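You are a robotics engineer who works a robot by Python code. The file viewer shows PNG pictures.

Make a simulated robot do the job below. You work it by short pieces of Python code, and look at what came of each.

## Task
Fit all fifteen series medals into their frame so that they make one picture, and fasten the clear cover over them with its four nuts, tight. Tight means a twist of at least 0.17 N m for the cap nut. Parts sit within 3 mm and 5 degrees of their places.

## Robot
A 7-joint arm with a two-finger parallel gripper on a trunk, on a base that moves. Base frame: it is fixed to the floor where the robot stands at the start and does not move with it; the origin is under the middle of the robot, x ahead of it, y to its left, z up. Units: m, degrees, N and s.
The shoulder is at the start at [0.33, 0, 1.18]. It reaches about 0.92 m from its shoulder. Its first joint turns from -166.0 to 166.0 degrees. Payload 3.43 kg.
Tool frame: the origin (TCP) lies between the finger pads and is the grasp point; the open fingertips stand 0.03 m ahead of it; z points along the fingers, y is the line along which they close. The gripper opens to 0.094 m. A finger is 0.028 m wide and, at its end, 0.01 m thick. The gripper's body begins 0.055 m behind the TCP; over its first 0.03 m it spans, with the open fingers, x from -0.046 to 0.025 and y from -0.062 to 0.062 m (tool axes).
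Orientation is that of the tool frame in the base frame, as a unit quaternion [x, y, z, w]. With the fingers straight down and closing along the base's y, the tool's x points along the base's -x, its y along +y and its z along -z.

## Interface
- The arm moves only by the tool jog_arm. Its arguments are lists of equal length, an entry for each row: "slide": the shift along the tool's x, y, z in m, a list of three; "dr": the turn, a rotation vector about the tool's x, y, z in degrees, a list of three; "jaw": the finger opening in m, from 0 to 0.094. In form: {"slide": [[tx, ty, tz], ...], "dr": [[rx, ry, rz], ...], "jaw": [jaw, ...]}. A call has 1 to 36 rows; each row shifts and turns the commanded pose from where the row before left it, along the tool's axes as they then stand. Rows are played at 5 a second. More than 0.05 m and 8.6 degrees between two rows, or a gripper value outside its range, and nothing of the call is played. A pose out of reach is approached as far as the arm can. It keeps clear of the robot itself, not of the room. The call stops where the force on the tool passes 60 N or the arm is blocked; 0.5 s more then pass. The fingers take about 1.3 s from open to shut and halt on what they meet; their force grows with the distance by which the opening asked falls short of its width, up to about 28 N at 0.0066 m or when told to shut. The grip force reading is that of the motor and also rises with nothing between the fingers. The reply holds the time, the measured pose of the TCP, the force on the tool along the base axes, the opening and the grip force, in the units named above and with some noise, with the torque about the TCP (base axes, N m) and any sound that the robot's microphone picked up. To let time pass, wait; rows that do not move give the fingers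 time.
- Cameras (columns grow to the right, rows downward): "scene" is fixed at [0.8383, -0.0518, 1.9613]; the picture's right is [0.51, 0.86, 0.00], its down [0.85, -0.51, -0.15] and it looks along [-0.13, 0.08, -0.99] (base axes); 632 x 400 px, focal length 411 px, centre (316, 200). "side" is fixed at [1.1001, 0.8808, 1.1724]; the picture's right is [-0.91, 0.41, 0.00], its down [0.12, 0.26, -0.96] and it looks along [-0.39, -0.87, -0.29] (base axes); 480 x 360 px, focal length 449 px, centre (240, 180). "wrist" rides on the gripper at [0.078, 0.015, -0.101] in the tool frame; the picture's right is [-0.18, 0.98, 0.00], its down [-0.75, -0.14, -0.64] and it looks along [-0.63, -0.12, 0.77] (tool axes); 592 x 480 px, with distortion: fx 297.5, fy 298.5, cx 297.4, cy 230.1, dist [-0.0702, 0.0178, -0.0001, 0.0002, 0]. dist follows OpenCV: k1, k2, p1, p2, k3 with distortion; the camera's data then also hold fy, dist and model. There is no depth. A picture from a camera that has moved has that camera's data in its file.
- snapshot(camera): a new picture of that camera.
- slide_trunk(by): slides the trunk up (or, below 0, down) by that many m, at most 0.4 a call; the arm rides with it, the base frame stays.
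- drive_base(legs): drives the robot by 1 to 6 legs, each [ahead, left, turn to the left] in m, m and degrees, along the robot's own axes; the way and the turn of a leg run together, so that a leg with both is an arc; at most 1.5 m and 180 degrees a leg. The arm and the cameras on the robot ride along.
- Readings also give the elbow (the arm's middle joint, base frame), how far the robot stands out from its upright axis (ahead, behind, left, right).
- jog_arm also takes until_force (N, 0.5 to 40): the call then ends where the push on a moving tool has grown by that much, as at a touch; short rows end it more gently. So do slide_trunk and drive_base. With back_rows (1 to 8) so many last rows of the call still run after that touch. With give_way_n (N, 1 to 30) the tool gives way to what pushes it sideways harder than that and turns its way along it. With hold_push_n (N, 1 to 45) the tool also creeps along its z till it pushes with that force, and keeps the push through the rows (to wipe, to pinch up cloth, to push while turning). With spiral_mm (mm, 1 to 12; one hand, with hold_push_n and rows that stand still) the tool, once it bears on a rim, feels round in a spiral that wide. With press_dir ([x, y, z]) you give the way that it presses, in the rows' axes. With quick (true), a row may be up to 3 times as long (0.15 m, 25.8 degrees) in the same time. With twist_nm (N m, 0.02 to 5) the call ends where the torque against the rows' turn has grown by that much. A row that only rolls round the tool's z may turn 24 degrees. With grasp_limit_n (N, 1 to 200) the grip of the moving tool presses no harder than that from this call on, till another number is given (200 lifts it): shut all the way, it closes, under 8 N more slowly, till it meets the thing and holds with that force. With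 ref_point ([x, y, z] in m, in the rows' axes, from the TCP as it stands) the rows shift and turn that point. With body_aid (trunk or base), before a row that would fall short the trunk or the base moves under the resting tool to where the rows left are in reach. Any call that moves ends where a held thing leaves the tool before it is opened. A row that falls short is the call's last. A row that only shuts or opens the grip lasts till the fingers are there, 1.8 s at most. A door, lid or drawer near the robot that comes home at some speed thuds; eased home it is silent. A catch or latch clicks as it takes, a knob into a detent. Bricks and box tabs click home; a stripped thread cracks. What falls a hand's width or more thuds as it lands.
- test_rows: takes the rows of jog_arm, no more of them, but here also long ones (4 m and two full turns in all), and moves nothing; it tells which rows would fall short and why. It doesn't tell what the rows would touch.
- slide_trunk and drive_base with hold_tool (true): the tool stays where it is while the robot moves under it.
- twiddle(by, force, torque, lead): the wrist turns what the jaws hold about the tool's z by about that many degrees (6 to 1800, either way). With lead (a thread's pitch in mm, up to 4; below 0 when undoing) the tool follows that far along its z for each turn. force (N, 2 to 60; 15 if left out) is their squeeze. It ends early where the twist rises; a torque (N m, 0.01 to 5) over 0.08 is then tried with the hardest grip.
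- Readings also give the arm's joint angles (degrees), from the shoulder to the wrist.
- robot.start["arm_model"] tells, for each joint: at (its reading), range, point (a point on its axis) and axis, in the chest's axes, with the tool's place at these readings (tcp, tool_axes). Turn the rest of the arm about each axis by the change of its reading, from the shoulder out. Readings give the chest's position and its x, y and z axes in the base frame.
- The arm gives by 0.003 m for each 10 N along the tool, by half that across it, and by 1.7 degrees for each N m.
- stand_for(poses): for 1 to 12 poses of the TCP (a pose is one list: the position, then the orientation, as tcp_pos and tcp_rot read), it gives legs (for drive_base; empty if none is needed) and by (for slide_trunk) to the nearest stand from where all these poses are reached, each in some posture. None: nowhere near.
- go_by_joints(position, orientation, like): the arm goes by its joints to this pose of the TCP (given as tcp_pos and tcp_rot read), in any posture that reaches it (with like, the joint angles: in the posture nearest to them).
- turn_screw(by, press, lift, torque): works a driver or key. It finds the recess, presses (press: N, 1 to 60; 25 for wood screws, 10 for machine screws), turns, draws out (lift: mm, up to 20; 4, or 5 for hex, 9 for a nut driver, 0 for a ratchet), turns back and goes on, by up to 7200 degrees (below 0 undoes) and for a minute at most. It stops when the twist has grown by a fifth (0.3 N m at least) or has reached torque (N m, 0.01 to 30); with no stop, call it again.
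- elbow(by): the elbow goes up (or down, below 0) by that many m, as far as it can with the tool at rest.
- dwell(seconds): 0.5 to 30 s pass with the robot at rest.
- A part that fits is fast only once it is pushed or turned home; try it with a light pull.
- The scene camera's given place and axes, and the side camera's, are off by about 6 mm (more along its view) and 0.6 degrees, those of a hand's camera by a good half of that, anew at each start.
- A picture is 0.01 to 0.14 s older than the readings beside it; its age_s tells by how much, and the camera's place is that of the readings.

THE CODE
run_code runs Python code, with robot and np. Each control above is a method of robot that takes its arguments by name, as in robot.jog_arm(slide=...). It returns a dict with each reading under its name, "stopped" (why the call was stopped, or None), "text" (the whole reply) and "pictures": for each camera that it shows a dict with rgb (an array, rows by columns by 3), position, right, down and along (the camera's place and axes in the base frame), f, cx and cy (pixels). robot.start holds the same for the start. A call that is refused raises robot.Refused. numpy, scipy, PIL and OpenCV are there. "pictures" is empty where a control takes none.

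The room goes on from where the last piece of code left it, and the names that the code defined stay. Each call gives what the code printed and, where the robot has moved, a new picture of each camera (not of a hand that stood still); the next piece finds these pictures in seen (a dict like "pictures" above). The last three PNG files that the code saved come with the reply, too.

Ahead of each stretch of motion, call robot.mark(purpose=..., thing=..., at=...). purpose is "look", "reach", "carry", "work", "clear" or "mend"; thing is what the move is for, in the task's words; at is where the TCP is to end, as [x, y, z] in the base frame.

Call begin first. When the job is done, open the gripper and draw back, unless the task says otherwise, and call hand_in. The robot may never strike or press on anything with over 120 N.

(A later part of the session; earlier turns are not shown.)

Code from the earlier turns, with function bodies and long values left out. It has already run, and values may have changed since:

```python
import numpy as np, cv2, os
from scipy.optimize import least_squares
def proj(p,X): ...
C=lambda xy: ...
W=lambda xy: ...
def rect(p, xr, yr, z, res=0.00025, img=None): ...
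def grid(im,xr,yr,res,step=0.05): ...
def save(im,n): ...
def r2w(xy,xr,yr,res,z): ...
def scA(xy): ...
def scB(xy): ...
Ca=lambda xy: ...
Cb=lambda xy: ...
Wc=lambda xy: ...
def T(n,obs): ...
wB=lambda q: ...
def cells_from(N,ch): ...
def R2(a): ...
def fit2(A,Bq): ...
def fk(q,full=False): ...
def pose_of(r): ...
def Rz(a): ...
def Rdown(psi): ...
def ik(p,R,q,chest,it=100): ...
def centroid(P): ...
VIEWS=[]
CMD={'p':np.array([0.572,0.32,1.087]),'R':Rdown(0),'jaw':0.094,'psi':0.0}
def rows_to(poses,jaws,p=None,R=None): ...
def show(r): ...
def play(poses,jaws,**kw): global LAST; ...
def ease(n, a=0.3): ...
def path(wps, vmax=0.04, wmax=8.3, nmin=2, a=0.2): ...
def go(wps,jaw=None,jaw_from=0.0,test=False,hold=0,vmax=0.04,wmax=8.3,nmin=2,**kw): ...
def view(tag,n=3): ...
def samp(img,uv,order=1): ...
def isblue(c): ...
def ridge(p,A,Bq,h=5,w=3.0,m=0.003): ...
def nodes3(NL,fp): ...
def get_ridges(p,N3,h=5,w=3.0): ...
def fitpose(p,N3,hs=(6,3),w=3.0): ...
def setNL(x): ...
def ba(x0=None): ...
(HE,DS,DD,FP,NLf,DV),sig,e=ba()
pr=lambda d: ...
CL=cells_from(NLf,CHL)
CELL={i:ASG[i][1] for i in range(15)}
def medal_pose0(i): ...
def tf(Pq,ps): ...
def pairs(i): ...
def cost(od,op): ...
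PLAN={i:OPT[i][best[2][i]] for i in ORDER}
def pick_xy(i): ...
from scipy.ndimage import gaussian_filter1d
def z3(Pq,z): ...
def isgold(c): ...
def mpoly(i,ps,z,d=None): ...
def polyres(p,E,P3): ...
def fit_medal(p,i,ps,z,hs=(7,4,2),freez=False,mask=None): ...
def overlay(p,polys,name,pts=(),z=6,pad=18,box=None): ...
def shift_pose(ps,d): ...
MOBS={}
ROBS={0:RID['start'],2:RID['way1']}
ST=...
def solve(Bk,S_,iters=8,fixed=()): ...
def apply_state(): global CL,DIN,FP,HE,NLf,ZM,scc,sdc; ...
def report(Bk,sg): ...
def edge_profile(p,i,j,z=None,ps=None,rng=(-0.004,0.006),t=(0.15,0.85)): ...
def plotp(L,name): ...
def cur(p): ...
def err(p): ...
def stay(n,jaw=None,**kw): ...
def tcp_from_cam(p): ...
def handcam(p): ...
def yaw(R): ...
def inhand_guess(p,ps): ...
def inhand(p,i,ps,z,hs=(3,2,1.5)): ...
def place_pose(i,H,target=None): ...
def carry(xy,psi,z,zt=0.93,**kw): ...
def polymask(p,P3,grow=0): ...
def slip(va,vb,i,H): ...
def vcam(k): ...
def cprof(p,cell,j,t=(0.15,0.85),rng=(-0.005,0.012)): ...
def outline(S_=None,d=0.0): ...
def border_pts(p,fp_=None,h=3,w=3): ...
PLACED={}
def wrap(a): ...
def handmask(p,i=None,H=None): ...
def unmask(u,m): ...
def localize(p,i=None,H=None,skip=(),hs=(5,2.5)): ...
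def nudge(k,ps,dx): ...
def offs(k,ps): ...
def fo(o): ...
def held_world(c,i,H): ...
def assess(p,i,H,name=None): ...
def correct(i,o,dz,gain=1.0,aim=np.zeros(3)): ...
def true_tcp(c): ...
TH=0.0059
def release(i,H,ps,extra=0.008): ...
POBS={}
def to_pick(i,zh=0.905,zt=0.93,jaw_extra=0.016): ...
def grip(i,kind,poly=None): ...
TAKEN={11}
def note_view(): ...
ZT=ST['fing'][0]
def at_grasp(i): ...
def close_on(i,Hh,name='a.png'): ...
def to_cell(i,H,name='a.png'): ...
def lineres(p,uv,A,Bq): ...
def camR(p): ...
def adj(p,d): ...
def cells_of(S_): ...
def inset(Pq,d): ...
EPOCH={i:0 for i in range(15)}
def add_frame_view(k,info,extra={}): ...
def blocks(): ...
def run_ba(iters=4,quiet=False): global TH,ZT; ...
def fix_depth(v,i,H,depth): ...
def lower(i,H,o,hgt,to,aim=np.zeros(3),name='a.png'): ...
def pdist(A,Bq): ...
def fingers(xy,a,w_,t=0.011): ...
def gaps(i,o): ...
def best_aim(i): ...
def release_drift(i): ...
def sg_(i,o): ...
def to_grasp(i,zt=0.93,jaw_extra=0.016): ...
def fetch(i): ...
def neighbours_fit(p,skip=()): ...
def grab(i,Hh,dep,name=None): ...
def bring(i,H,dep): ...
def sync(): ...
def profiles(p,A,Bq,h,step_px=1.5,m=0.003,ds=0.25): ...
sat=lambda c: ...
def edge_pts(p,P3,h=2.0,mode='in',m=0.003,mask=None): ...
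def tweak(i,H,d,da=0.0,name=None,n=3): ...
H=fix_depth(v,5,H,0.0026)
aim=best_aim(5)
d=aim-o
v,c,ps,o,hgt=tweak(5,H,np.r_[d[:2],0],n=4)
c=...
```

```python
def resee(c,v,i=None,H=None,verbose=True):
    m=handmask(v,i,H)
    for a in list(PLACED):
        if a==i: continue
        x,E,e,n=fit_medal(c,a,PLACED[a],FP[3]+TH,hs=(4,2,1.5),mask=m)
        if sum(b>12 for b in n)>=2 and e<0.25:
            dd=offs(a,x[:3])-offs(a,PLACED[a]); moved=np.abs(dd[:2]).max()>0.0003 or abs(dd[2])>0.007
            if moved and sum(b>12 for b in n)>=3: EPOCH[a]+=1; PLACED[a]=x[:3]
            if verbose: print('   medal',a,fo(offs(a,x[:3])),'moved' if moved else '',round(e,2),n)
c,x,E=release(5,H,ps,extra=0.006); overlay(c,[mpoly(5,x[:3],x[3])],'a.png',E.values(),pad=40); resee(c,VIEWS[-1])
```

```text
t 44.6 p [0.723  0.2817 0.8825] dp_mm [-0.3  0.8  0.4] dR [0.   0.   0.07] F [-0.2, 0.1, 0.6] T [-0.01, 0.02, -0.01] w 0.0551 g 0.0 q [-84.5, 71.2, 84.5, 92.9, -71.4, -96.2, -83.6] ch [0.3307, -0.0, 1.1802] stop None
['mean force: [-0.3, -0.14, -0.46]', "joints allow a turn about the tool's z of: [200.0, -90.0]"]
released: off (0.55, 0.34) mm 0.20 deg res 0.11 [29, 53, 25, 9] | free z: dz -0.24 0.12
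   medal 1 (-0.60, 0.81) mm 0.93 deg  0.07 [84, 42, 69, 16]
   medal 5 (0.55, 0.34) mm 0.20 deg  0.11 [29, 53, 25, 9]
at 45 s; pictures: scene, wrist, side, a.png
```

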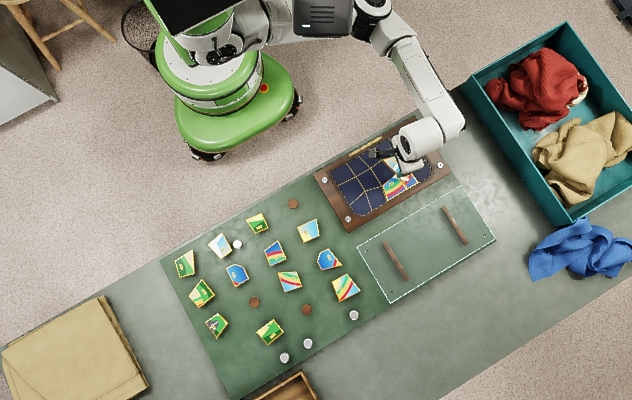

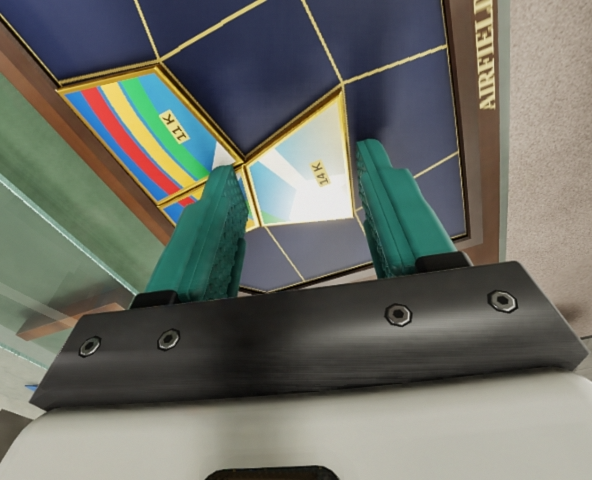

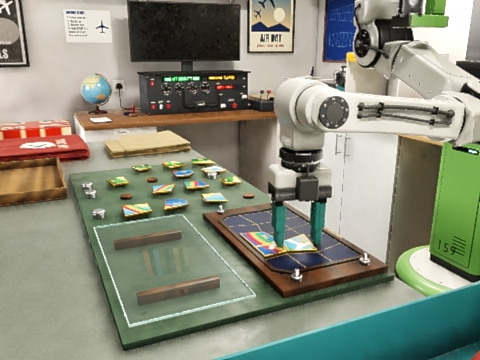

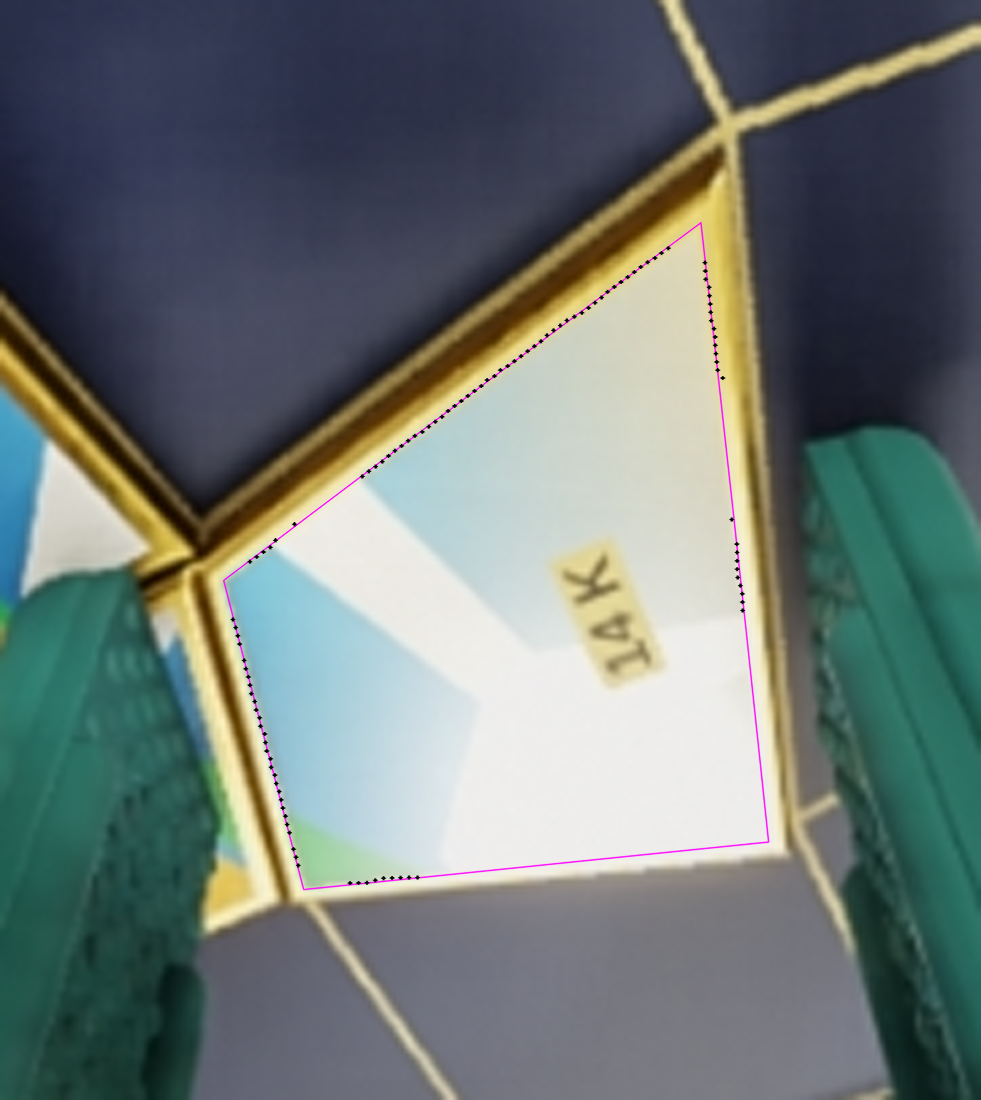

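```python
k=len(VIEWS)-1; c_,info,ex=POBS[k]; info['Ms'].pop(11,None); add_frame_view(k,info,ex)
TIPX=0.0019; RIMH=0.0035; DEPTH=0.0023
BIAS=np.array([0.0005,-0.0006,0.0])
def under(i,H):
    xy,psi=place_pose(i,H); w_=LAST['gripper_width']; h=0.0
    Fq=fingers(xy,psi,w_,0.014)
    B2=(tf(outline(None,-0.0005),FP[:3])*1000).astype(np.float32)
    if any(cv2.pointPolygonTest(B2,(float(a[0]*1000),float(a[1]*1000)),False)<0 for f_ in Fq for a in f_): h=RIMH
    for k,ps_ in PLACED.items():
        Q=(tf(CL[CELL[k]],ps_)*1000).astype(np.float32)
        if any(cv2.intersectConvexConvex(Q,(f_*1000).astype(np.float32))[0]>0 or pdist(f_,Q/1000)<1.5 for f_ in Fq): h=TH
    return h
def grab(i,Hh,dep,name=None,lo=0.0017,hi=0.0031):
    dz=0.0
    if not lo<=dep<=hi:
        dz=dep-DEPTH; r=play([(CMD['p']+[0,0,dz],CMD['R'])]*2,[CMD['jaw']]*2)
        v,Hh=at_grasp(i); run_ba(3); dep=0.5*(ZT+ZM-true_tcp(vcam(len(VIEWS)-1))[0][2]+ZT+Hh[3]); print('depth now',dep)
        assert dep>0.0012
    r=stay(1,0.0,grasp_limit_n=12)
    TAKEN.add(i); Hh=Hh.copy(); Hh[3]=dep-ZT
    v=view('held%d'%i,3); hc=handcam(v); best=None
    for da in (0,-0.05,0.05,-0.1,0.1):
        x,E,e,n=fit_medal(hc,i,nudge(i,Hh[:3],[0,0,da]),Hh[3],hs=(6,3,2,1.5))
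        sc_=(np.abs(polyres(hc,E,mpoly(i,x[:3],x[3])))<0.4).sum()
        if best is None or sc_>best[0]: best=(sc_,x)
    H,E,e,n=inhand(v,i,best[1][:3],Hh[3],hs=(2,1.5)); cc=centroid(CL[CELL[i]])
    print('held: moved',fo(np.r_[tf(cc,H[:3])-tf(cc,Hh[:3]),H[2]-Hh[2]]),'depth',round((ZT+H[3])*1000,2),'expected',round(dep*1000,2),round(e,2),n)
    if name: overlay(hc,[mpoly(i,H[:3],H[3])],name,E.values(),pad=35,z=4)
    wd=grip(i,PLAN[i][0])[2]; assert wd-0.0045<LAST['gripper_width']<wd+0.001,(wd,LAST['gripper_width'])
    return v,H,dep
def carry(xy,psi,z,zt=0.93,vmax=0.036):
    p0=CMD['p']; a0=CMD['psi']; d=np.r_[xy,0]-np.r_[p0[:2],0]; L=np.linalg.norm(d); f1=min(0.25,0.035/L)
    w=[(p0+[0,0,0.014],a0),(np.r_[(p0+d*f1)[:2],zt-0.008],a0+(psi-a0)*f1*0.7),(np.r_[(p0+d*0.5)[:2],zt+0.01],(a0+psi)/2),(np.r_[(p0+d*(1-f1))[:2],zt-0.004],psi-(psi-a0)*f1*0.5),(np.r_[xy,z+0.014],psi)]
    Q=path(w,vmax,8.45); Q=np.vstack([Q[:-1]]+[np.r_[xy,z+dz,psi] for dz in(0.012,0.005,0.001,0)])
    poses=[(q[:3],Rdown(q[3])) for q in Q]; jaws=[0.0]*len(Q)
    t=robot.test_rows(**rows_to(poses,jaws)); assert 'every row is in reach' in t['text'],t['text']
    r=play(poses,jaws); CMD['psi']=psi; return r
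def bring(i,H,dep):
    global ERRS
    d1=ZT+H[3]; vh=VIEWS[-1]
    aim=best_aim(i); xy,psi=place_pose(i,H,nudge(i,FP[:3],aim)); zp=FP[3]+TH-H[3]
    robot.mark(purpose='carry',thing='medal %d'%i,at=[float(xy[0]),float(xy[1]),float(zp+0.004)])
    carry(xy-BIAS[:2],psi,zp+0.0105)
    v=view('over%d'%i,4); print('slip',slip(vh,v,i,H))
    H2,E,e,n=inhand(v,i,H[:3],H[3],hs=(2.5,1.5)); cc=centroid(CL[CELL[i]]); d2=ZT+H2[3]
    print('in hand now',fo(np.r_[tf(cc,H2[:3])-tf(cc,H[:3]),H2[2]-H[2]]),'depth',round(d2*1000,2),round(e,2),n)
    d=np.mean([d1,d2,dep,dep])
    c,info=localize(v,i,H2); resee(c,v,i,H2); c,info=localize(v,i,H2); add_frame_view(len(VIEWS)-1,info); run_ba(4); sync()
    H=(fix_depth(v,i,H2,d)+fix_depth(vh,i,H,d))/2; c,ps,o,hgt=assess(v,i,H); aim=best_aim(i); print('depth %.2f'%(d*1000),'aim',fo(aim),sg_(i,aim))
    ERRS=[true_tcp(c)[0]-CMD['p']]; print('true-cmd',np.round(ERRS[0]*1000,2))
    return v,H,c,ps,o,hgt
def set_in(i,H,o,hgt,name=None,margin=0.0009):
    hu=under(i,H); hmin=max(0,hu-(TH-(ZT+H[3])-TIPX)); to=hmin+margin if hmin>0 else 0.0007
    aim=best_aim(i)-release_drift(i)
    b=(np.sum(ERRS,0)+0.5*BIAS)/(len(ERRS)+0.5)
    p1,a1=correct(i,o,to-hgt,aim=aim); p1=p1+ERRS[-1]-b; p0=CMD['p'].copy(); dz=p0[2]-p1[2]
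    if dz>0.003: poses=[(np.r_[p1[:2],p0[2]-dz*0.45],Rdown(a1)),(np.r_[p1[:2],p0[2]-dz*0.85],Rdown(a1))]+[(p1,Rdown(a1))]*3
    else: poses=[(p1,Rdown(a1))]*3
    vh=VIEWS[-1]; r=play(poses,[0.0]*len(poses)); CMD['psi']=a1
    v=view('low%d'%i,3); print('slip',slip(vh,v,i,H)); c,ps,o,hgt=assess(v,i,H,name)
    ERRS.append(true_tcp(c)[0]-CMD['p']); oo=o+release_drift(i)
    print('true-cmd',np.round(ERRS[-1]*1000,2),'hmin %.1f'%(hmin*1000),'vs aim',fo(o-aim),sg_(i,oo))
    G_=gaps(i,oo); fz=r.get('mean force',r['force'])[2]
    ok=np.abs((o-aim)[:2]).max()<0.0008 and all(g>(-0.0003 if k=='rim' else -0.0001) for g,k in G_ if k!='free') and (hmin==0 or (hgt>hmin+0.0001 and fz<0.3)) and hgt<max(hmin,0)+0.002
    return ok,v,c,ps,o,hgt
def let_go(i,H,ps,name='a.png'):
    c,x,E=release(i,H,ps,extra=0.006); v=VIEWS[-1]; resee(c,v)
    k=len(VIEWS)-1; c,info=localize(v); add_frame_view(k,info)
    overlay(c,[mpoly(a,q,FP[3]+TH) for a,q in PLACED.items() if a==i],name,box=(130,40,470,290),z=3.5)
    return c
v,Hh,dep=fetch(9)
v,H,dep=grab(9,Hh,dep,'b.png')
v,H,c,ps,o,hgt=bring(9,H,dep)
```

```text
t 49.2 p [ 0.7635 -0.2431  0.8714] dp_mm [-0.5  0.9  0.1] dR [-0.12 -0.23 -0.04] F [-0.5, 0.4, 0.7] T [0.02, -0.03, 0.01] w 0.0621 g 0.1 q [-18.2, 75.6, 89.7, 89.3, -75.5, -90.1, -68.0] ch [0.3305, -0.0002, 1.1771] stop None
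["joints allow a turn about the tool's z of: [240.0, -110.0]"]
settled: dp [-1.52 -1.38 -0.69] dR [ 0.05 -0.1  -0.01] tcp [ 0.7624 -0.2454  0.8706]
  seen 8 (-0.90, -1.10) mm 0.07 deg 0.11 [43, 4, 50, 42]
  seen 10 (-0.40, -0.05) mm -0.17 deg 0.1 [17, 44, 58, 25]
  seen 13 (-0.48, -0.05) mm -0.64 deg 0.04 [0, 0, 54, 31]
before closing: grip point in hand [1.  0.8] turn 0.1 depth by size 2.55 by reading 2.99 by cmd 2.3 0.12 [26, 32, 41, 57, 29]
BA 3s he (array([-1.9 ,  1.77,  8.9 ]), array([0.04, 0.21, 0.29])) {'fp': ([724.22, 232.46, -0.45, 846.2], [0.26, 0.25, 1.06, 0.5]), 'zm': ([846.65], [0.54]), 'din': ([2.77], [0.02]), 'th': ([5.85], [0.07]), 'ch': ([17.94], [0.07]), 'bo': ([0.23], [0.05])}
depth BA 2.14 size 2.08
t 51.0 p [ 0.7647 -0.2451  0.8727] dp_mm [ 0.7 -1.1  1.4] dR [-0.12 -0.11 -0.04] F [-0.6, -0.1, 1.8] T [-0.03, 0.01, 0.01] w 0.0439 g 10.4 q [-18.1, 75.6, 89.6, 89.1, -75.6, -90.2, -67.9] ch [0.3304, -0.0002, 1.1771] stop None
['mean force: [-0.16, 0.0, 0.35]', "joints allow a turn about the tool's z of: [240.0, -110.0]"]
held: moved (0.22, -1.02) mm 1.01 deg depth 1.32 expected 2.11 0.1 [26, 32, 41, 40, 29]
t 55.9 p [0.7769 0.329  0.8885] dp_mm [0.8 0.1 0.8] dR [-0.08 -0.08  0.29] F [0.0, -1.0, -1.0] T [-0.01, -0.01, 0.04] w 0.0439 g 10.3 q [-77.2, 77.9, 86.8, 75.5, -77.5, -89.9, 91.4] ch [0.3296, 0.0002, 1.1771] stop None
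["joints allow a turn about the tool's z of: [80.0, -270.0]"]
slip (0.914, [[0.01, -0.06], [-0.09, 0.08], [-0.28, 0.1], [-0.33, -0.14], [-0.03, -0.25]])
in hand now (0.21, -0.05) mm -0.02 deg depth 1.04 0.1 [25, 32, 41, 27, 28]
BA 3s he (array([-1.9 ,  1.75,  8.98]), array([0.04, 0.21, 0.27])) {'fp': ([724.16, 232.57, -0.22, 846.14], [0.24, 0.24, 1.04, 0.48]), 'zm': ([846.57], [0.52]), 'din': ([2.77], [0.02]), 'th': ([5.87], [0.06]), 'ch': ([17.94], [0.07]), 'bo': ([0.23], [0.05])}
loc (array([0.95, 0.62, 0.61]), array([-0.03, -0.01, -0.05])) 92 74 {11: '(0.07, -0.12) mm 0.17 deg', 1: '(0.04, -0.05) mm -0.07 deg'} 0.15
 held medal off (1.49, 2.09) mm 0.57 deg bottom above floor [11.   11.09 11.13 10.98 10.9 ]
depth 1.65 aim (-0.34, 0.24) mm 0.19 deg [('rim', np.float64(0.7)), ('rim', np.float64(0.6)), ('rim', np.float64(1.0)), ('rim', np.float64(0.9)), (11, np.float64(0.5)), (11, np.float64(0.5)), ('rim', np.float64(0.4)), ('rim', np.float64(0.3))]
true-cmd [2.18 1.22 0.16]
at 56 s; pictures: scene, wrist, side, b.png
```

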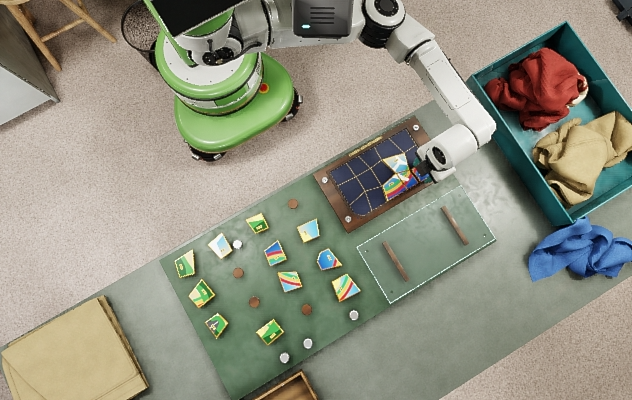

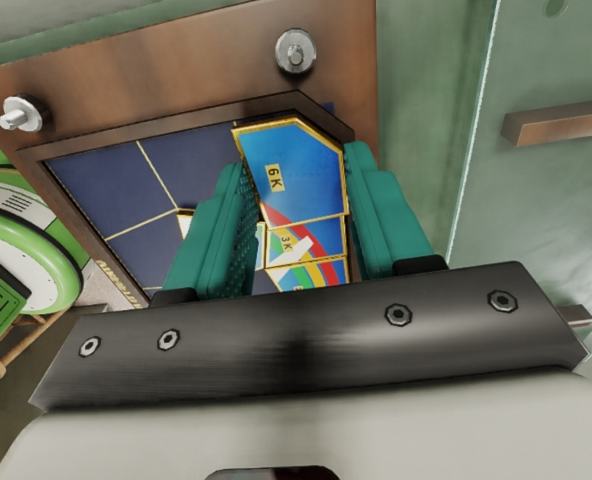

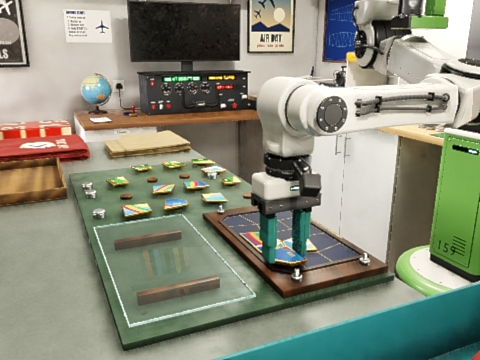

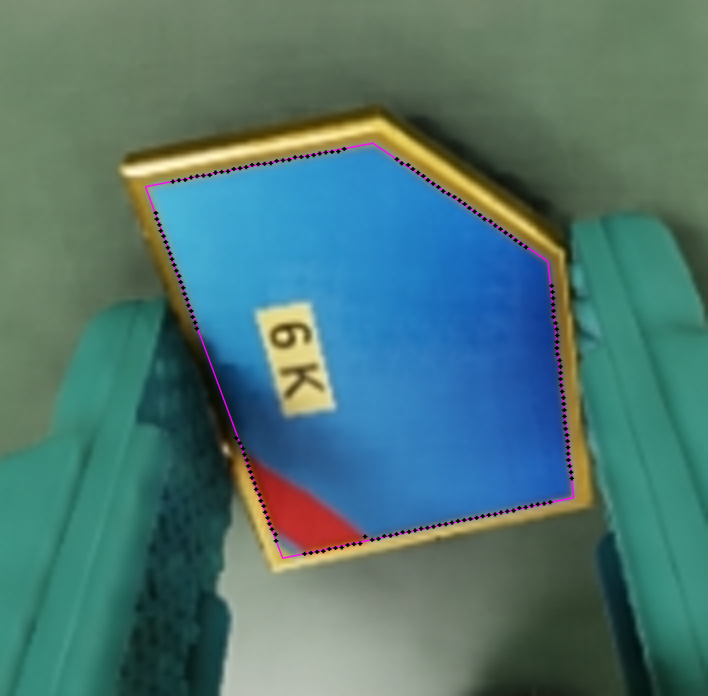

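```python
def held_depth_ba(k,i):
    nb=neighbours_fit(VIEWS[k],skip=(i,))
    for a,(xx,EE) in nb.items(): MOBS[k,a]=EE
    if not nb: return None
    run_ba(3); sync(); return ZT+ZM-true_tcp(vcam(k))[0][2]
k=len(VIEWS)-2; print(VIEWS[k]['tag']); db=held_depth_ba(k,9); print(db)
c,info=localize(v,9,H)
pts=list(info['Rg'].values())+list(info['Bo'].values())+[u for E in info['Ms'].values() for u in E.values()]
overlay(c,[z3(tf(outline(None,-0.00125),FP[:3]),FP[3]+RIMH),z3(tf(outline(None,-0.008),FP[:3]),FP[3]+RIMH)],'a.png',pts,box=(0,10,420,310));
```

```text
held9
  seen 8 (0.09, 0.06) mm 0.13 deg 0.1 [41, 5, 50, 41]
  seen 10 (0.43, 0.28) mm -0.06 deg 0.07 [17, 44, 62, 31]
  seen 13 (0.34, 0.08) mm 0.00 deg 0.04 [0, 0, 53, 29]
BA 3s he (array([-1.92,  1.78,  8.95]), array([0.05, 0.22, 0.27])) {'fp': ([724.13, 232.63, -0.12, 846.21], [0.24, 0.24, 0.99, 0.48]), 'zm': ([846.58], [0.51]), 'din': ([2.77], [0.02]), 'th': ([5.87], [0.06]), 'ch': ([17.94], [0.07]), 'bo': ([0.27], [0.05])}
0.0013909305174927278
at 56 s; pictures: a.png
```

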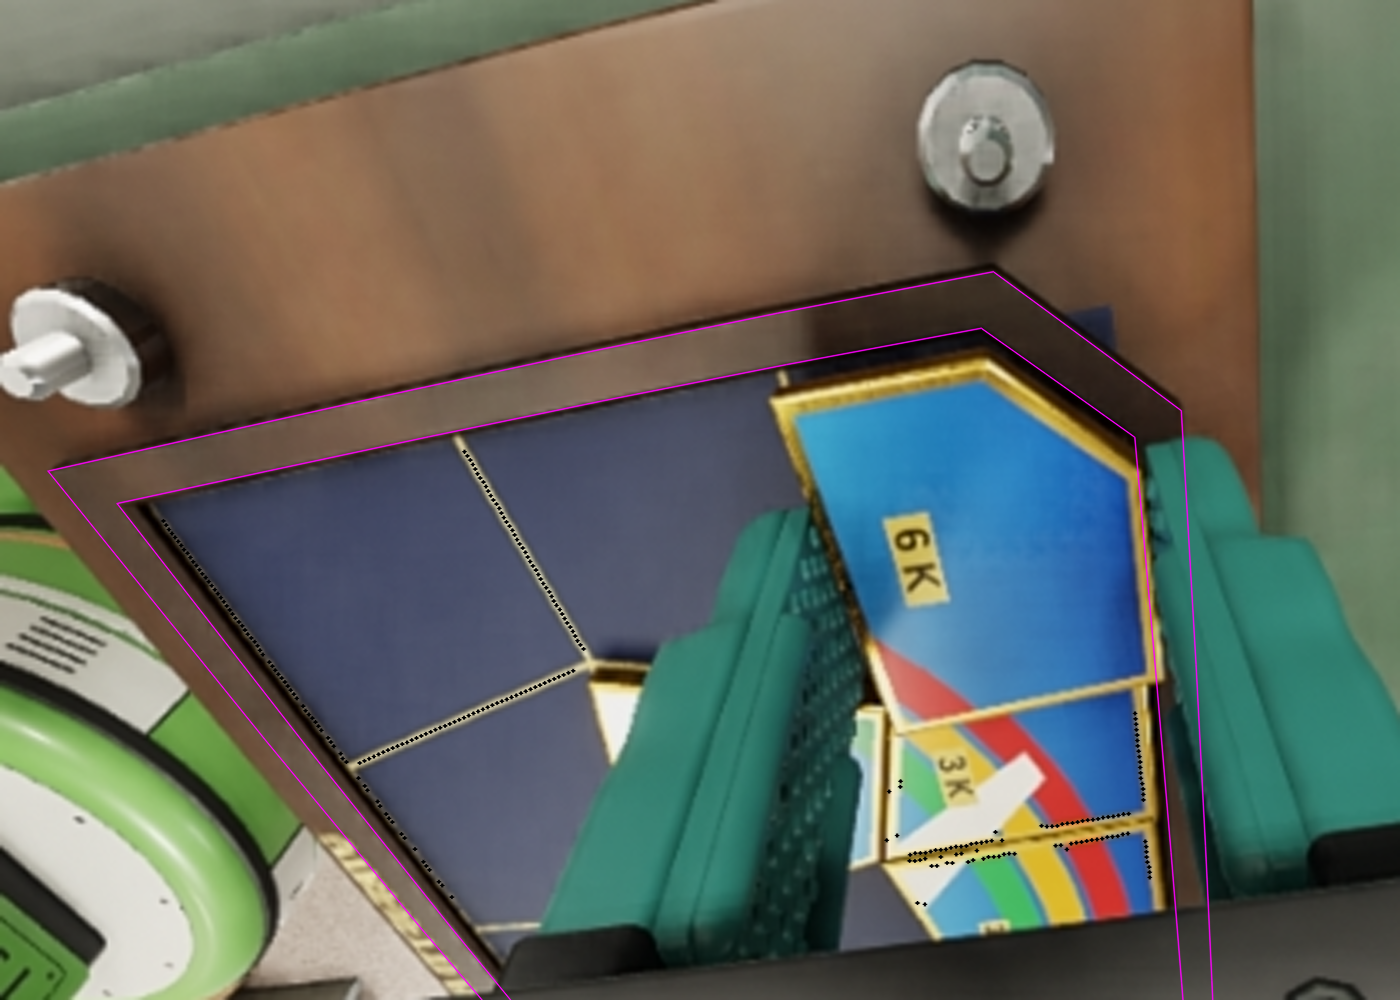

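```python
ST['rim']=np.array([0.00125,0.008,0.0035])
def rimpolys(S_): 
    z=S_['fp'][3]+S_['rim'][2]
    return [z3(tf(outline(S_,-S_['rim'][a]),S_['fp'][:3]),z) for a in (0,1)]
def rim_pts(p,h=2.5,mask=None):
    res=[]
    for a,P3 in enumerate(rimpolys(ST)):
        out={}
        for j in range(6):
            A,Bq=P3[j],P3[(j+1)%6]; e=Bq-A; n=np.array([-e[1],e[0],0]); n/=np.linalg.norm(n)
            if (A-P3.mean(0))@n<0: n=-n
            if a==0: n=-n      # n points from the top face to the wall side
            tan=(p['position']-A)@n/(p['position'][2]-A[2]); out[j]=np.zeros((0,2))
            if tan<(0.02 if a==0 else 0.22): continue
            uv,nr,o,Pp,ok,t=profiles(p,A,Bq,h+3,step_px=2.5)
            X=A+e*t[:,None]; s_=np.sign(((proj(p,X+n*0.001)-uv)*nr).sum(1)); pts=[]
            for k in np.where(ok)[0]:
                if mask is not None and mask[int(uv[k,1]),int(uv[k,0])]: continue
                Q=Pp[k] if s_[k]>0 else Pp[k,::-1]; I=gaussian_filter1d(Q.sum(1),1.2); g=-np.gradient(I)*4; b=np.argmax(np.where(np.abs(o)<=h,g,-1e9)); T_=Q[b-8]
                if g[b]<22 or g[b]<g[b-1] or g[b]<g[b+1] or not(T_[0]>T_[1]>T_[2]) or T_[0]>1.7*T_[2]+12 or abs(I[b-11]-I[b-7])>0.2*g[b]+6 or I[b+5]>0.75*I[b-7]: continue
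                ww=np.maximum(g[b-3:b+4]-0.6*g[b],0); pts.append(uv[k]+s_[k]*nr[k]*(ww*o[b-3:b+4]).sum()/ww.sum())
            out[j]=np.array(pts).reshape(-1,2)
        res.append(out)
    return res
RIMOBS={k:rim_pts(vcam(k),mask=handmask(VIEWS[k]) if k>2 else None) for k in ROBS if k>0}
print({k:[sum(len(u) for u in E.values()) for E in Es] for k,Es in RIMOBS.items()})
_blocks3=blocks
def blocks():
    Bk=_blocks3()
    for k,Es in RIMOBS.items():
        def f(S_,k=k,Es=Es):
            p=adj(adj(VIEWS[k],S_['v%d'%k]),S_['he']); return np.concatenate([polyres(p,E,Q) for E,Q in zip(Es,rimpolys(S_))])/0.7
        Bk.append((f,['v%d'%k,'he','fp','ch','rim'],'rim%d'%k))
    return Bk
sg=run_ba(6); sync(); print(ST['rim']*1000,sg['rim']*1000,{nm:round(float(np.median(np.abs(f(ST)))),2) for f,ks,nm in blocks() if nm[:3]=='rim' and len(f(ST))})
def localize(p,i=None,H=None,skip=(),hs=(5,2.5)):
    d=np.zeros(6); N3=nodes3(NLf,FP); m=handmask(p,i,H); base=adj(p,HE); B3=z3(tf(outline(None,ST['bo'][0]),FP[:3]),FP[3]); RP=rimpolys(ST)
    for h in hs:
        c=adj(base,d); ms=m.copy()
        for k,ps in PLACED.items():
            Q=np.vstack([mpoly(k,ps,FP[3]+TH,0),mpoly(k,ps,FP[3],0)]); cc=(Q-c['position'])@camR(c).T
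            if (cc[:,2]>0.03).all() and (np.hypot(cc[:,0],cc[:,1])<2.5*cc[:,2]).all(): cv2.fillConvexPoly(ms,cv2.convexHull(np.round(proj(c,Q)).astype(np.int32)),1)
        mr=ms.copy(); ms=cv2.dilate(ms,np.ones((5,5),np.uint8))
        Rg={sg:unmask(u,ms) for sg,u in get_ridges(c,N3,h,4.0).items()}
        Bo={j:unmask(u,ms) for j,u in border_pts(c,h=h).items()}
        Ri=rim_pts(c,min(h,4),mask=cv2.dilate(mr,np.ones((3,3),np.uint8)))
        Ms={k:edge_pts(c,mpoly(k,ps,FP[3]+TH),min(h,3.5),mask=m) for k,ps in PLACED.items() if k not in skip}
        Ms={k:E for k,E in Ms.items() if sum(len(u) for u in E.values())>15}; ks=list(Ms)
        def f(x):
            c=adj(base,x[:6]); L=[lineres(c,u,N3[sg[0]],N3[sg[1]])/0.4 for sg,u in Rg.items() if len(u)]+[polyres(c,Bo,B3)/0.6]+[polyres(c,E,Q)/0.7 for E,Q in zip(Ri,RP)]
            for a,k in enumerate(ks):
                dx=x[6+3*a:9+3*a]; L+=[polyres(c,Ms[k],mpoly(k,nudge(k,PLACED[k],dx),FP[3]+TH))/0.9]
            L=np.concatenate(L); L=np.sign(L)*np.sqrt(np.log1p(L**2))
            return np.r_[L,x[:3]/0.0008,x[3:6]/0.001,x[6:]/np.tile([0.0002,0.0002,0.005],len(ks))]
        sol=least_squares(f,np.r_[d,np.zeros(3*len(ks))],x_scale=1e-3,max_nfev=15); d=sol.x[:6]
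    info=dict(d=d,nr=sum(len(u) for u in Rg.values()),nb=(sum(len(u) for u in Bo.values()),sum(len(u) for E in Ri for u in E.values())),Rg=Rg,Bo=Bo,Ri=Ri,Ms=Ms,dm={k:sol.x[6+3*a:9+3*a] for a,k in enumerate(ks)},med=np.median(np.abs(sol.fun)))
    return adj(base,d),info
_afv=add_frame_view
def add_frame_view(k,info,extra={}):
    _afv(k,info,extra); RIMOBS[k]=info['Ri']
H=(fix_depth(v,9,H,0.0013)+fix_depth(VIEWS[-2],9,H,0.0013))/2; c,ps,o,hgt=assess(v,9,H); ERRS=[true_tcp(c)[0]-CMD['p']]; print(ERRS)
ok,v,c,ps,o,hgt=set_in(9,H,o,hgt,'a.png'); print(ok)
```

```text
{2: [111, 102], 6: [85, 0], 12: [78, 0], 16: [123, 0], 19: [166, 0], 22: [109, 0], 27: [109, 0], 30: [60, 111]}
BA 7s he (array([-1.94,  1.73,  9.01]), array([0.03, 0.23, 0.28])) {'fp': ([724.22, 232.7, -0.22, 846.14], [0.24, 0.24, 0.99, 0.48]), 'zm': ([846.63], [0.51]), 'din': ([2.79], [0.02]), 'th': ([5.91], [0.06]), 'ch': ([17.94], [0.06]), 'bo': ([0.27], [0.04])}
[1.17788807 7.87919642 3.53821923] [0.05532179 0.07619146 0.06900741] {'rim2': 0.17, 'rim6': 0.22, 'rim12': 0.24, 'rim16': 0.08, 'rim19': 0.08, 'rim22': 0.13, 'rim27': 0.13, 'rim30': 0.11}
loc (array([1.  , 0.76, 0.87]), array([-0.  , -0.05, -0.01])) 92 (75, 159) {11: '(-0.02, -0.22) mm 0.28 deg', 1: '(-0.02, -0.08) mm -0.03 deg'} 0.12
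 held medal off (1.33, 1.62) mm 0.57 deg bottom above floor [10.48 10.56 10.59 10.44 10.38]
[array([2.09847366e-03, 9.91149905e-04, 1.29090454e-05])]
t 57.0 p [0.7756 0.3284 0.8801] dp_mm [0.6 0.4 1.2] dR [-0.16  0.    0.19] F [0.7, 0.0, -0.6] T [-0.02, -0.03, -0.02] w 0.0439 g 10.2 q [-77.5, 77.1, 87.3, 75.7, -76.9, -89.3, 91.8] ch [0.3296, 0.0002, 1.1771] stop None
['mean force: [-0.35, -0.26, -1.05]', "joints allow a turn about the tool's z of: [80.0, -270.0]"]
slip (0.996, [[-0.45, -0.2], [-0.28, -0.45], [0.07, -0.49], [0.16, -0.07], [-0.38, 0.14]])
loc (array([ 2.12, -0.24,  0.17]), array([ 0.04, -0.04,  0.02])) 95 (74, 175) {11: '(-0.07, -0.17) mm 0.30 deg', 1: '(-0.04, -0.06) mm 0.02 deg'} 0.12
 held medal off (-0.67, 0.71) mm 0.08 deg bottom above floor [1.49 1.58 1.68 1.59 1.42]
true-cmd [ 1.26  1.02 -0.12] hmin 0.8 vs aim (-0.33, 0.52) mm -0.11 deg [('rim', np.float64(0.6)), ('rim', np.float64(0.5)), ('rim', np.float64(1.3)), ('rim', np.float64(1.2)), (11, np.float64(1.0)), (11, np.float64(1.1)), ('rim', np.float64(-0.1)), ('rim', np.float64(-0.2))]
True
at 57 s; pictures: scene, wrist, side, a.png
```

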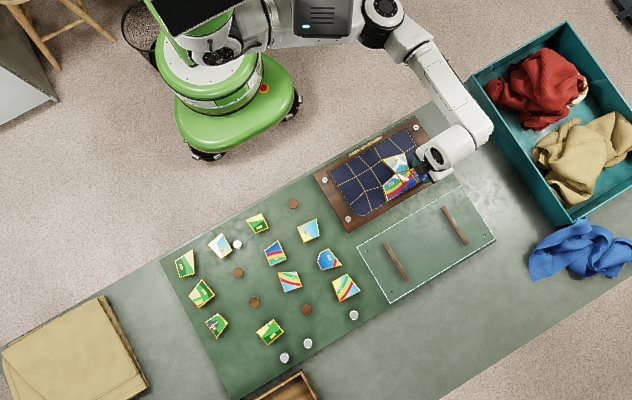

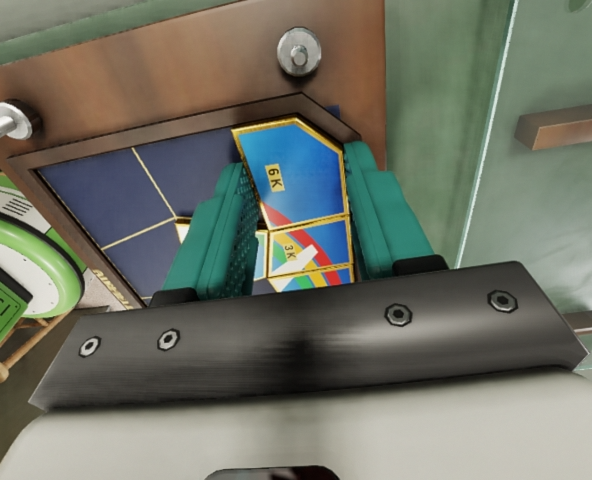

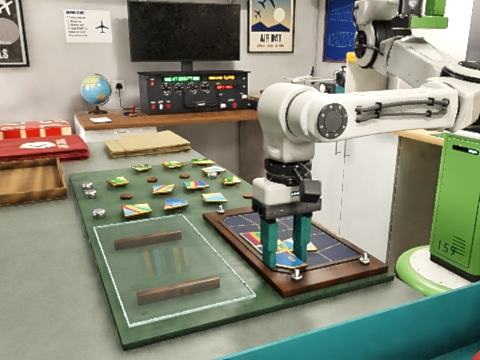

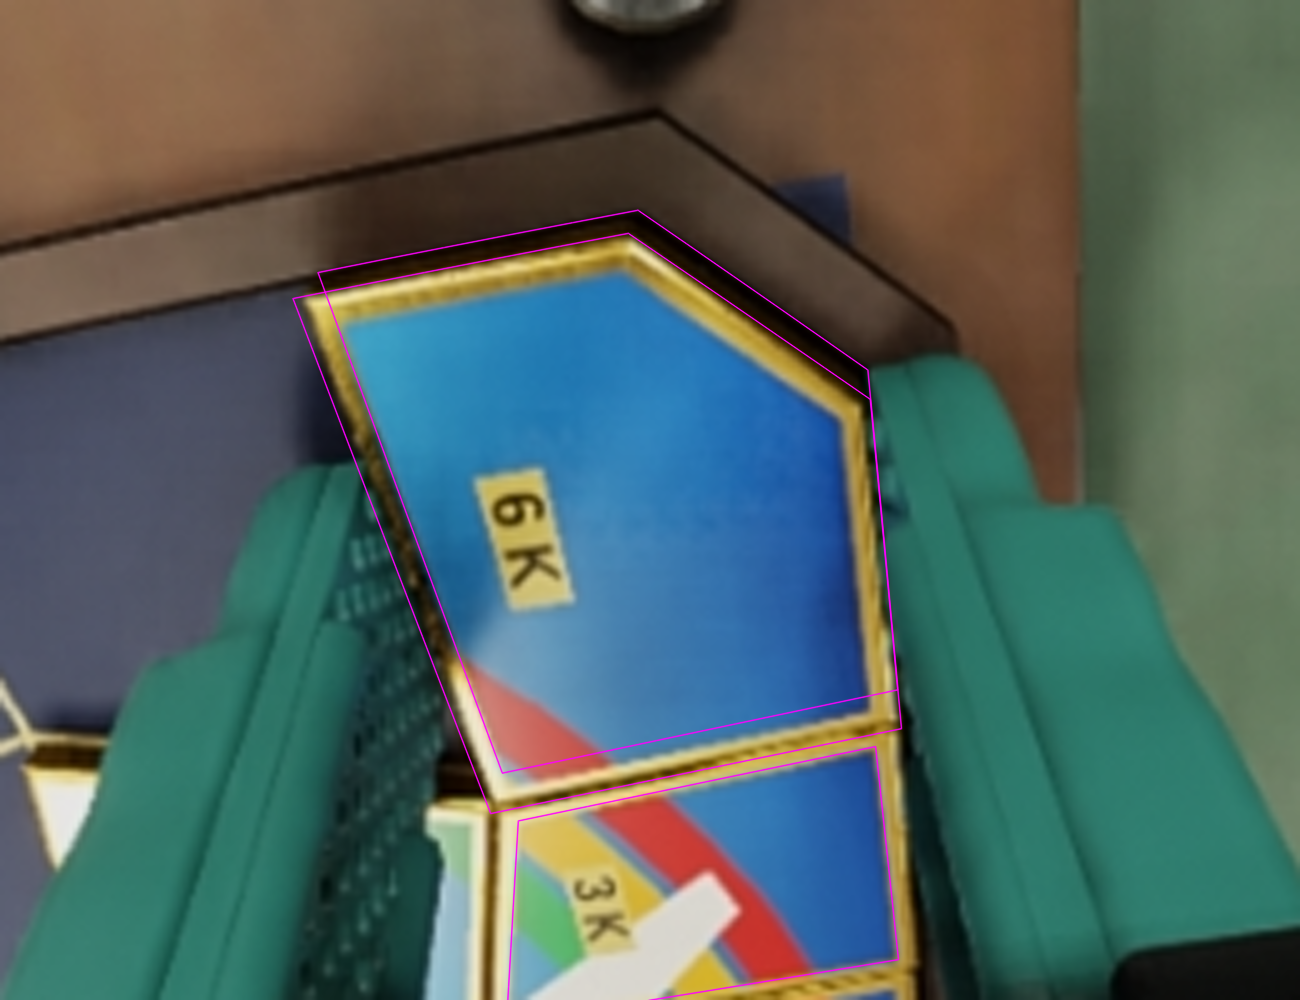

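```python
def release(i,H,ps,extra=0.008):
    global RELOK
    robot.mark(purpose='clear',thing='medal %d'%i,at=[float(a) for a in CMD['p']+[0,0,0.03]])
    r=stay(1,round(LAST['gripper_width']+extra,4))
    v=view('rel%d'%i,3); c,info=localize(v,i,H)
    x,E,e,n=fit_medal(c,i,ps,FP[3]+TH,hs=(4,2,1.5)); xz,_,ez,_=fit_medal(c,i,x[:3],FP[3]+TH,hs=(2,1.5),freez=True)
    o=offs(i,x[:3]); dz=xz[3]-FP[3]-TH
    print('released: off',fo(o),'res',round(e,2),n,'| free z: dz',round(dz*1000,2),round(ez,2))
    RELOK=np.abs(o[:2]).max()<0.0018 and abs(o[2])<0.025 and abs(dz)<0.0009 and e<0.2
    PLACED[i]=x[:3]; POBS[len(VIEWS)-1]=(c,info,{i:E})
    return c,x,E
def pick_and_bring(i):
    v,Hh,dep=fetch(i)
    v,H,dep=grab(i,Hh,dep,None)
    db=held_depth_ba(len(VIEWS)-1,i); print('held depth by BA',db)
    if db is not None: dep=db
    return bring(i,H,dep)
c=let_go(9,H,ps)
if RELOK: v,H,c,ps,o,hgt=pick_and_bring(0)
```

```text
t 58.1 p [0.7754 0.3279 0.8797] dp_mm [ 0.4 -0.1  0.8] dR [-0.16  0.    0.19] F [0.3, 0.2, 0.9] T [0.02, -0.03, 0.03] w 0.0523 g 0.1 q [-77.5, 77.1, 87.3, 75.8, -76.8, -89.3, 91.7] ch [0.3296, 0.0002, 1.1772] stop None
['mean force: [-0.08, -0.1, 0.12]', "joints allow a turn about the tool's z of: [80.0, -270.0]"]
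released: off (-0.55, 0.34) mm 0.09 deg res 0.17 [25, 32, 41, 39, 28] | free z: dz -0.46 0.11
   medal 11 (-0.54, -0.02) mm 0.52 deg moved 0.18 [23, 38, 13, 36]
   medal 9 (-0.55, 0.34) mm 0.10 deg  0.17 [25, 32, 41, 39, 28]
t 61.9 p [ 0.9354 -0.0175  0.8705] dp_mm [ 0.1 -1.1 -0.3] dR [0.   0.   0.29] F [-0.1, -0.1, 0.9] T [0.02, -0.01, 0.0] w 0.0733 g 0.1 q [-31.8, 76.3, 84.2, 59.6, -75.3, -88.1, 66.4] ch [0.33, -0.0003, 1.1811] stop None
["joints allow a turn about the tool's z of: [100.0, -240.0]"]
settled: dp [0.4  1.03 0.45] dR [-0.05  0.05  0.28] tcp [ 0.9357 -0.0154  0.8713]
before closing: grip point in hand [-0.8 -1. ] turn -0.1 depth by size 2.55 by reading 1.85 by cmd 2.3 0.15 [54, 65, 20, 8]
BA 5s he (array([-1.96,  1.75,  8.98]), array([0.04, 0.25, 0.26])) {'fp': ([724.01, 232.74, 0.27, 846.21], [0.23, 0.23, 0.97, 0.45]), 'zm': ([846.8], [0.47]), 'din': ([2.8], [0.02]), 'th': ([5.93], [0.06]), 'ch': ([17.97], [0.06]), 'bo': ([0.3], [0.04])}
depth BA 2.46 size 2.61
t 63.4 p [ 0.9353 -0.0174  0.8709] dp_mm [ 0.  -1.   0.1] dR [ 0.01  0.16 -0.12] F [-1.2, 0.3, 1.8] T [0.0, -0.01, -0.01] w 0.0559 g 10.8 q [-31.8, 76.3, 84.1, 59.5, -75.3, -88.2, 66.9] ch [0.3299, -0.0002, 1.1811] stop None
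['mean force: [-0.17, -0.04, 0.22]', "joints allow a turn about the tool's z of: [100.0, -240.0]"]
held: moved (0.14, 0.80) mm -0.12 deg depth 2.22 expected 2.54 0.11 [51, 66, 15, 8]
  seen 3 (2.21, 2.33) mm -0.36 deg 0.1 [0, 3, 0, 25, 14]
BA 3s he (array([-2.01,  1.73,  9.21]), array([0.04, 0.27, 0.25])) {'fp': ([724.08, 232.77, 0.73, 846.06], [0.22, 0.23, 0.93, 0.45]), 'zm': ([846.57], [0.46]), 'din': ([2.79], [0.02]), 'th': ([5.92], [0.05]), 'ch': ([17.97], [0.06]), 'bo': ([0.32], [0.04])}
held depth by BA 0.002159930399432408
t 67.2 p [0.7211 0.1362 0.8884] dp_mm [ 0.5 -0.7  1.6] dR [ 0.12 -0.11  0.22] F [0.5, -0.5, -0.8] T [0.01, 0.0, 0.0] w 0.0559 g 10.7 q [-74.8, 79.1, 94.2, 107.9, -78.3, -89.3, 145.7] ch [0.3302, 0.0003, 1.1766] stop None
["joints allow a turn about the tool's z of: [20.0, -320.0]"]
slip (0.978, [[0.01, -0.07], [-0.0, -0.11], [0.03, -0.11], [0.03, -0.08]])
in hand now (0.24, -0.04) mm 0.11 deg depth 1.78 0.15 [54, 50, 18, 15]
   medal 11 (-0.72, -2.21) mm -1.94 deg moved 0.14 [0, 26, 17, 0]
   medal 1 (-0.63, 0.77) mm 1.00 deg  0.09 [0, 27, 44, 11]
   medal 5 (0.32, 0.11) mm -0.22 deg  0.05 [23, 55, 1, 6]
BA 4s he (array([-1.95,  1.72,  9.11]), array([0.03, 0.26, 0.25])) {'fp': ([724.09, 232.94, 0.48, 846.13], [0.21, 0.21, 0.95, 0.43]), 'zm': ([846.68], [0.44]), 'din': ([2.81], [0.02]), 'th': ([5.95], [0.05]), 'ch': ([17.97], [0.05]), 'bo': ([0.33], [0.04])}
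loc (array([ 2.14,  0.25, -0.36]), array([-0.02,  0.05, -0.01])) 293 (183, 150) {11: '(-0.09, -0.16) mm 0.02 deg', 1: '(0.01, 0.14) mm -0.16 deg', 5: '(-0.08, -0.05) mm -0.07 deg'} 0.19
 held medal off (1.47, -0.22) mm 0.23 deg bottom above floor [10.02 10.11 10.03  9.96]
depth 2.08 aim (0.00, 0.10) mm 0.01 deg [('rim', np.float64(0.7)), ('rim', np.float64(0.7))]
true-cmd [ 2.03 -0.69 -0.23]
at 67 s; pictures: scene, wrist, side, a.png
```

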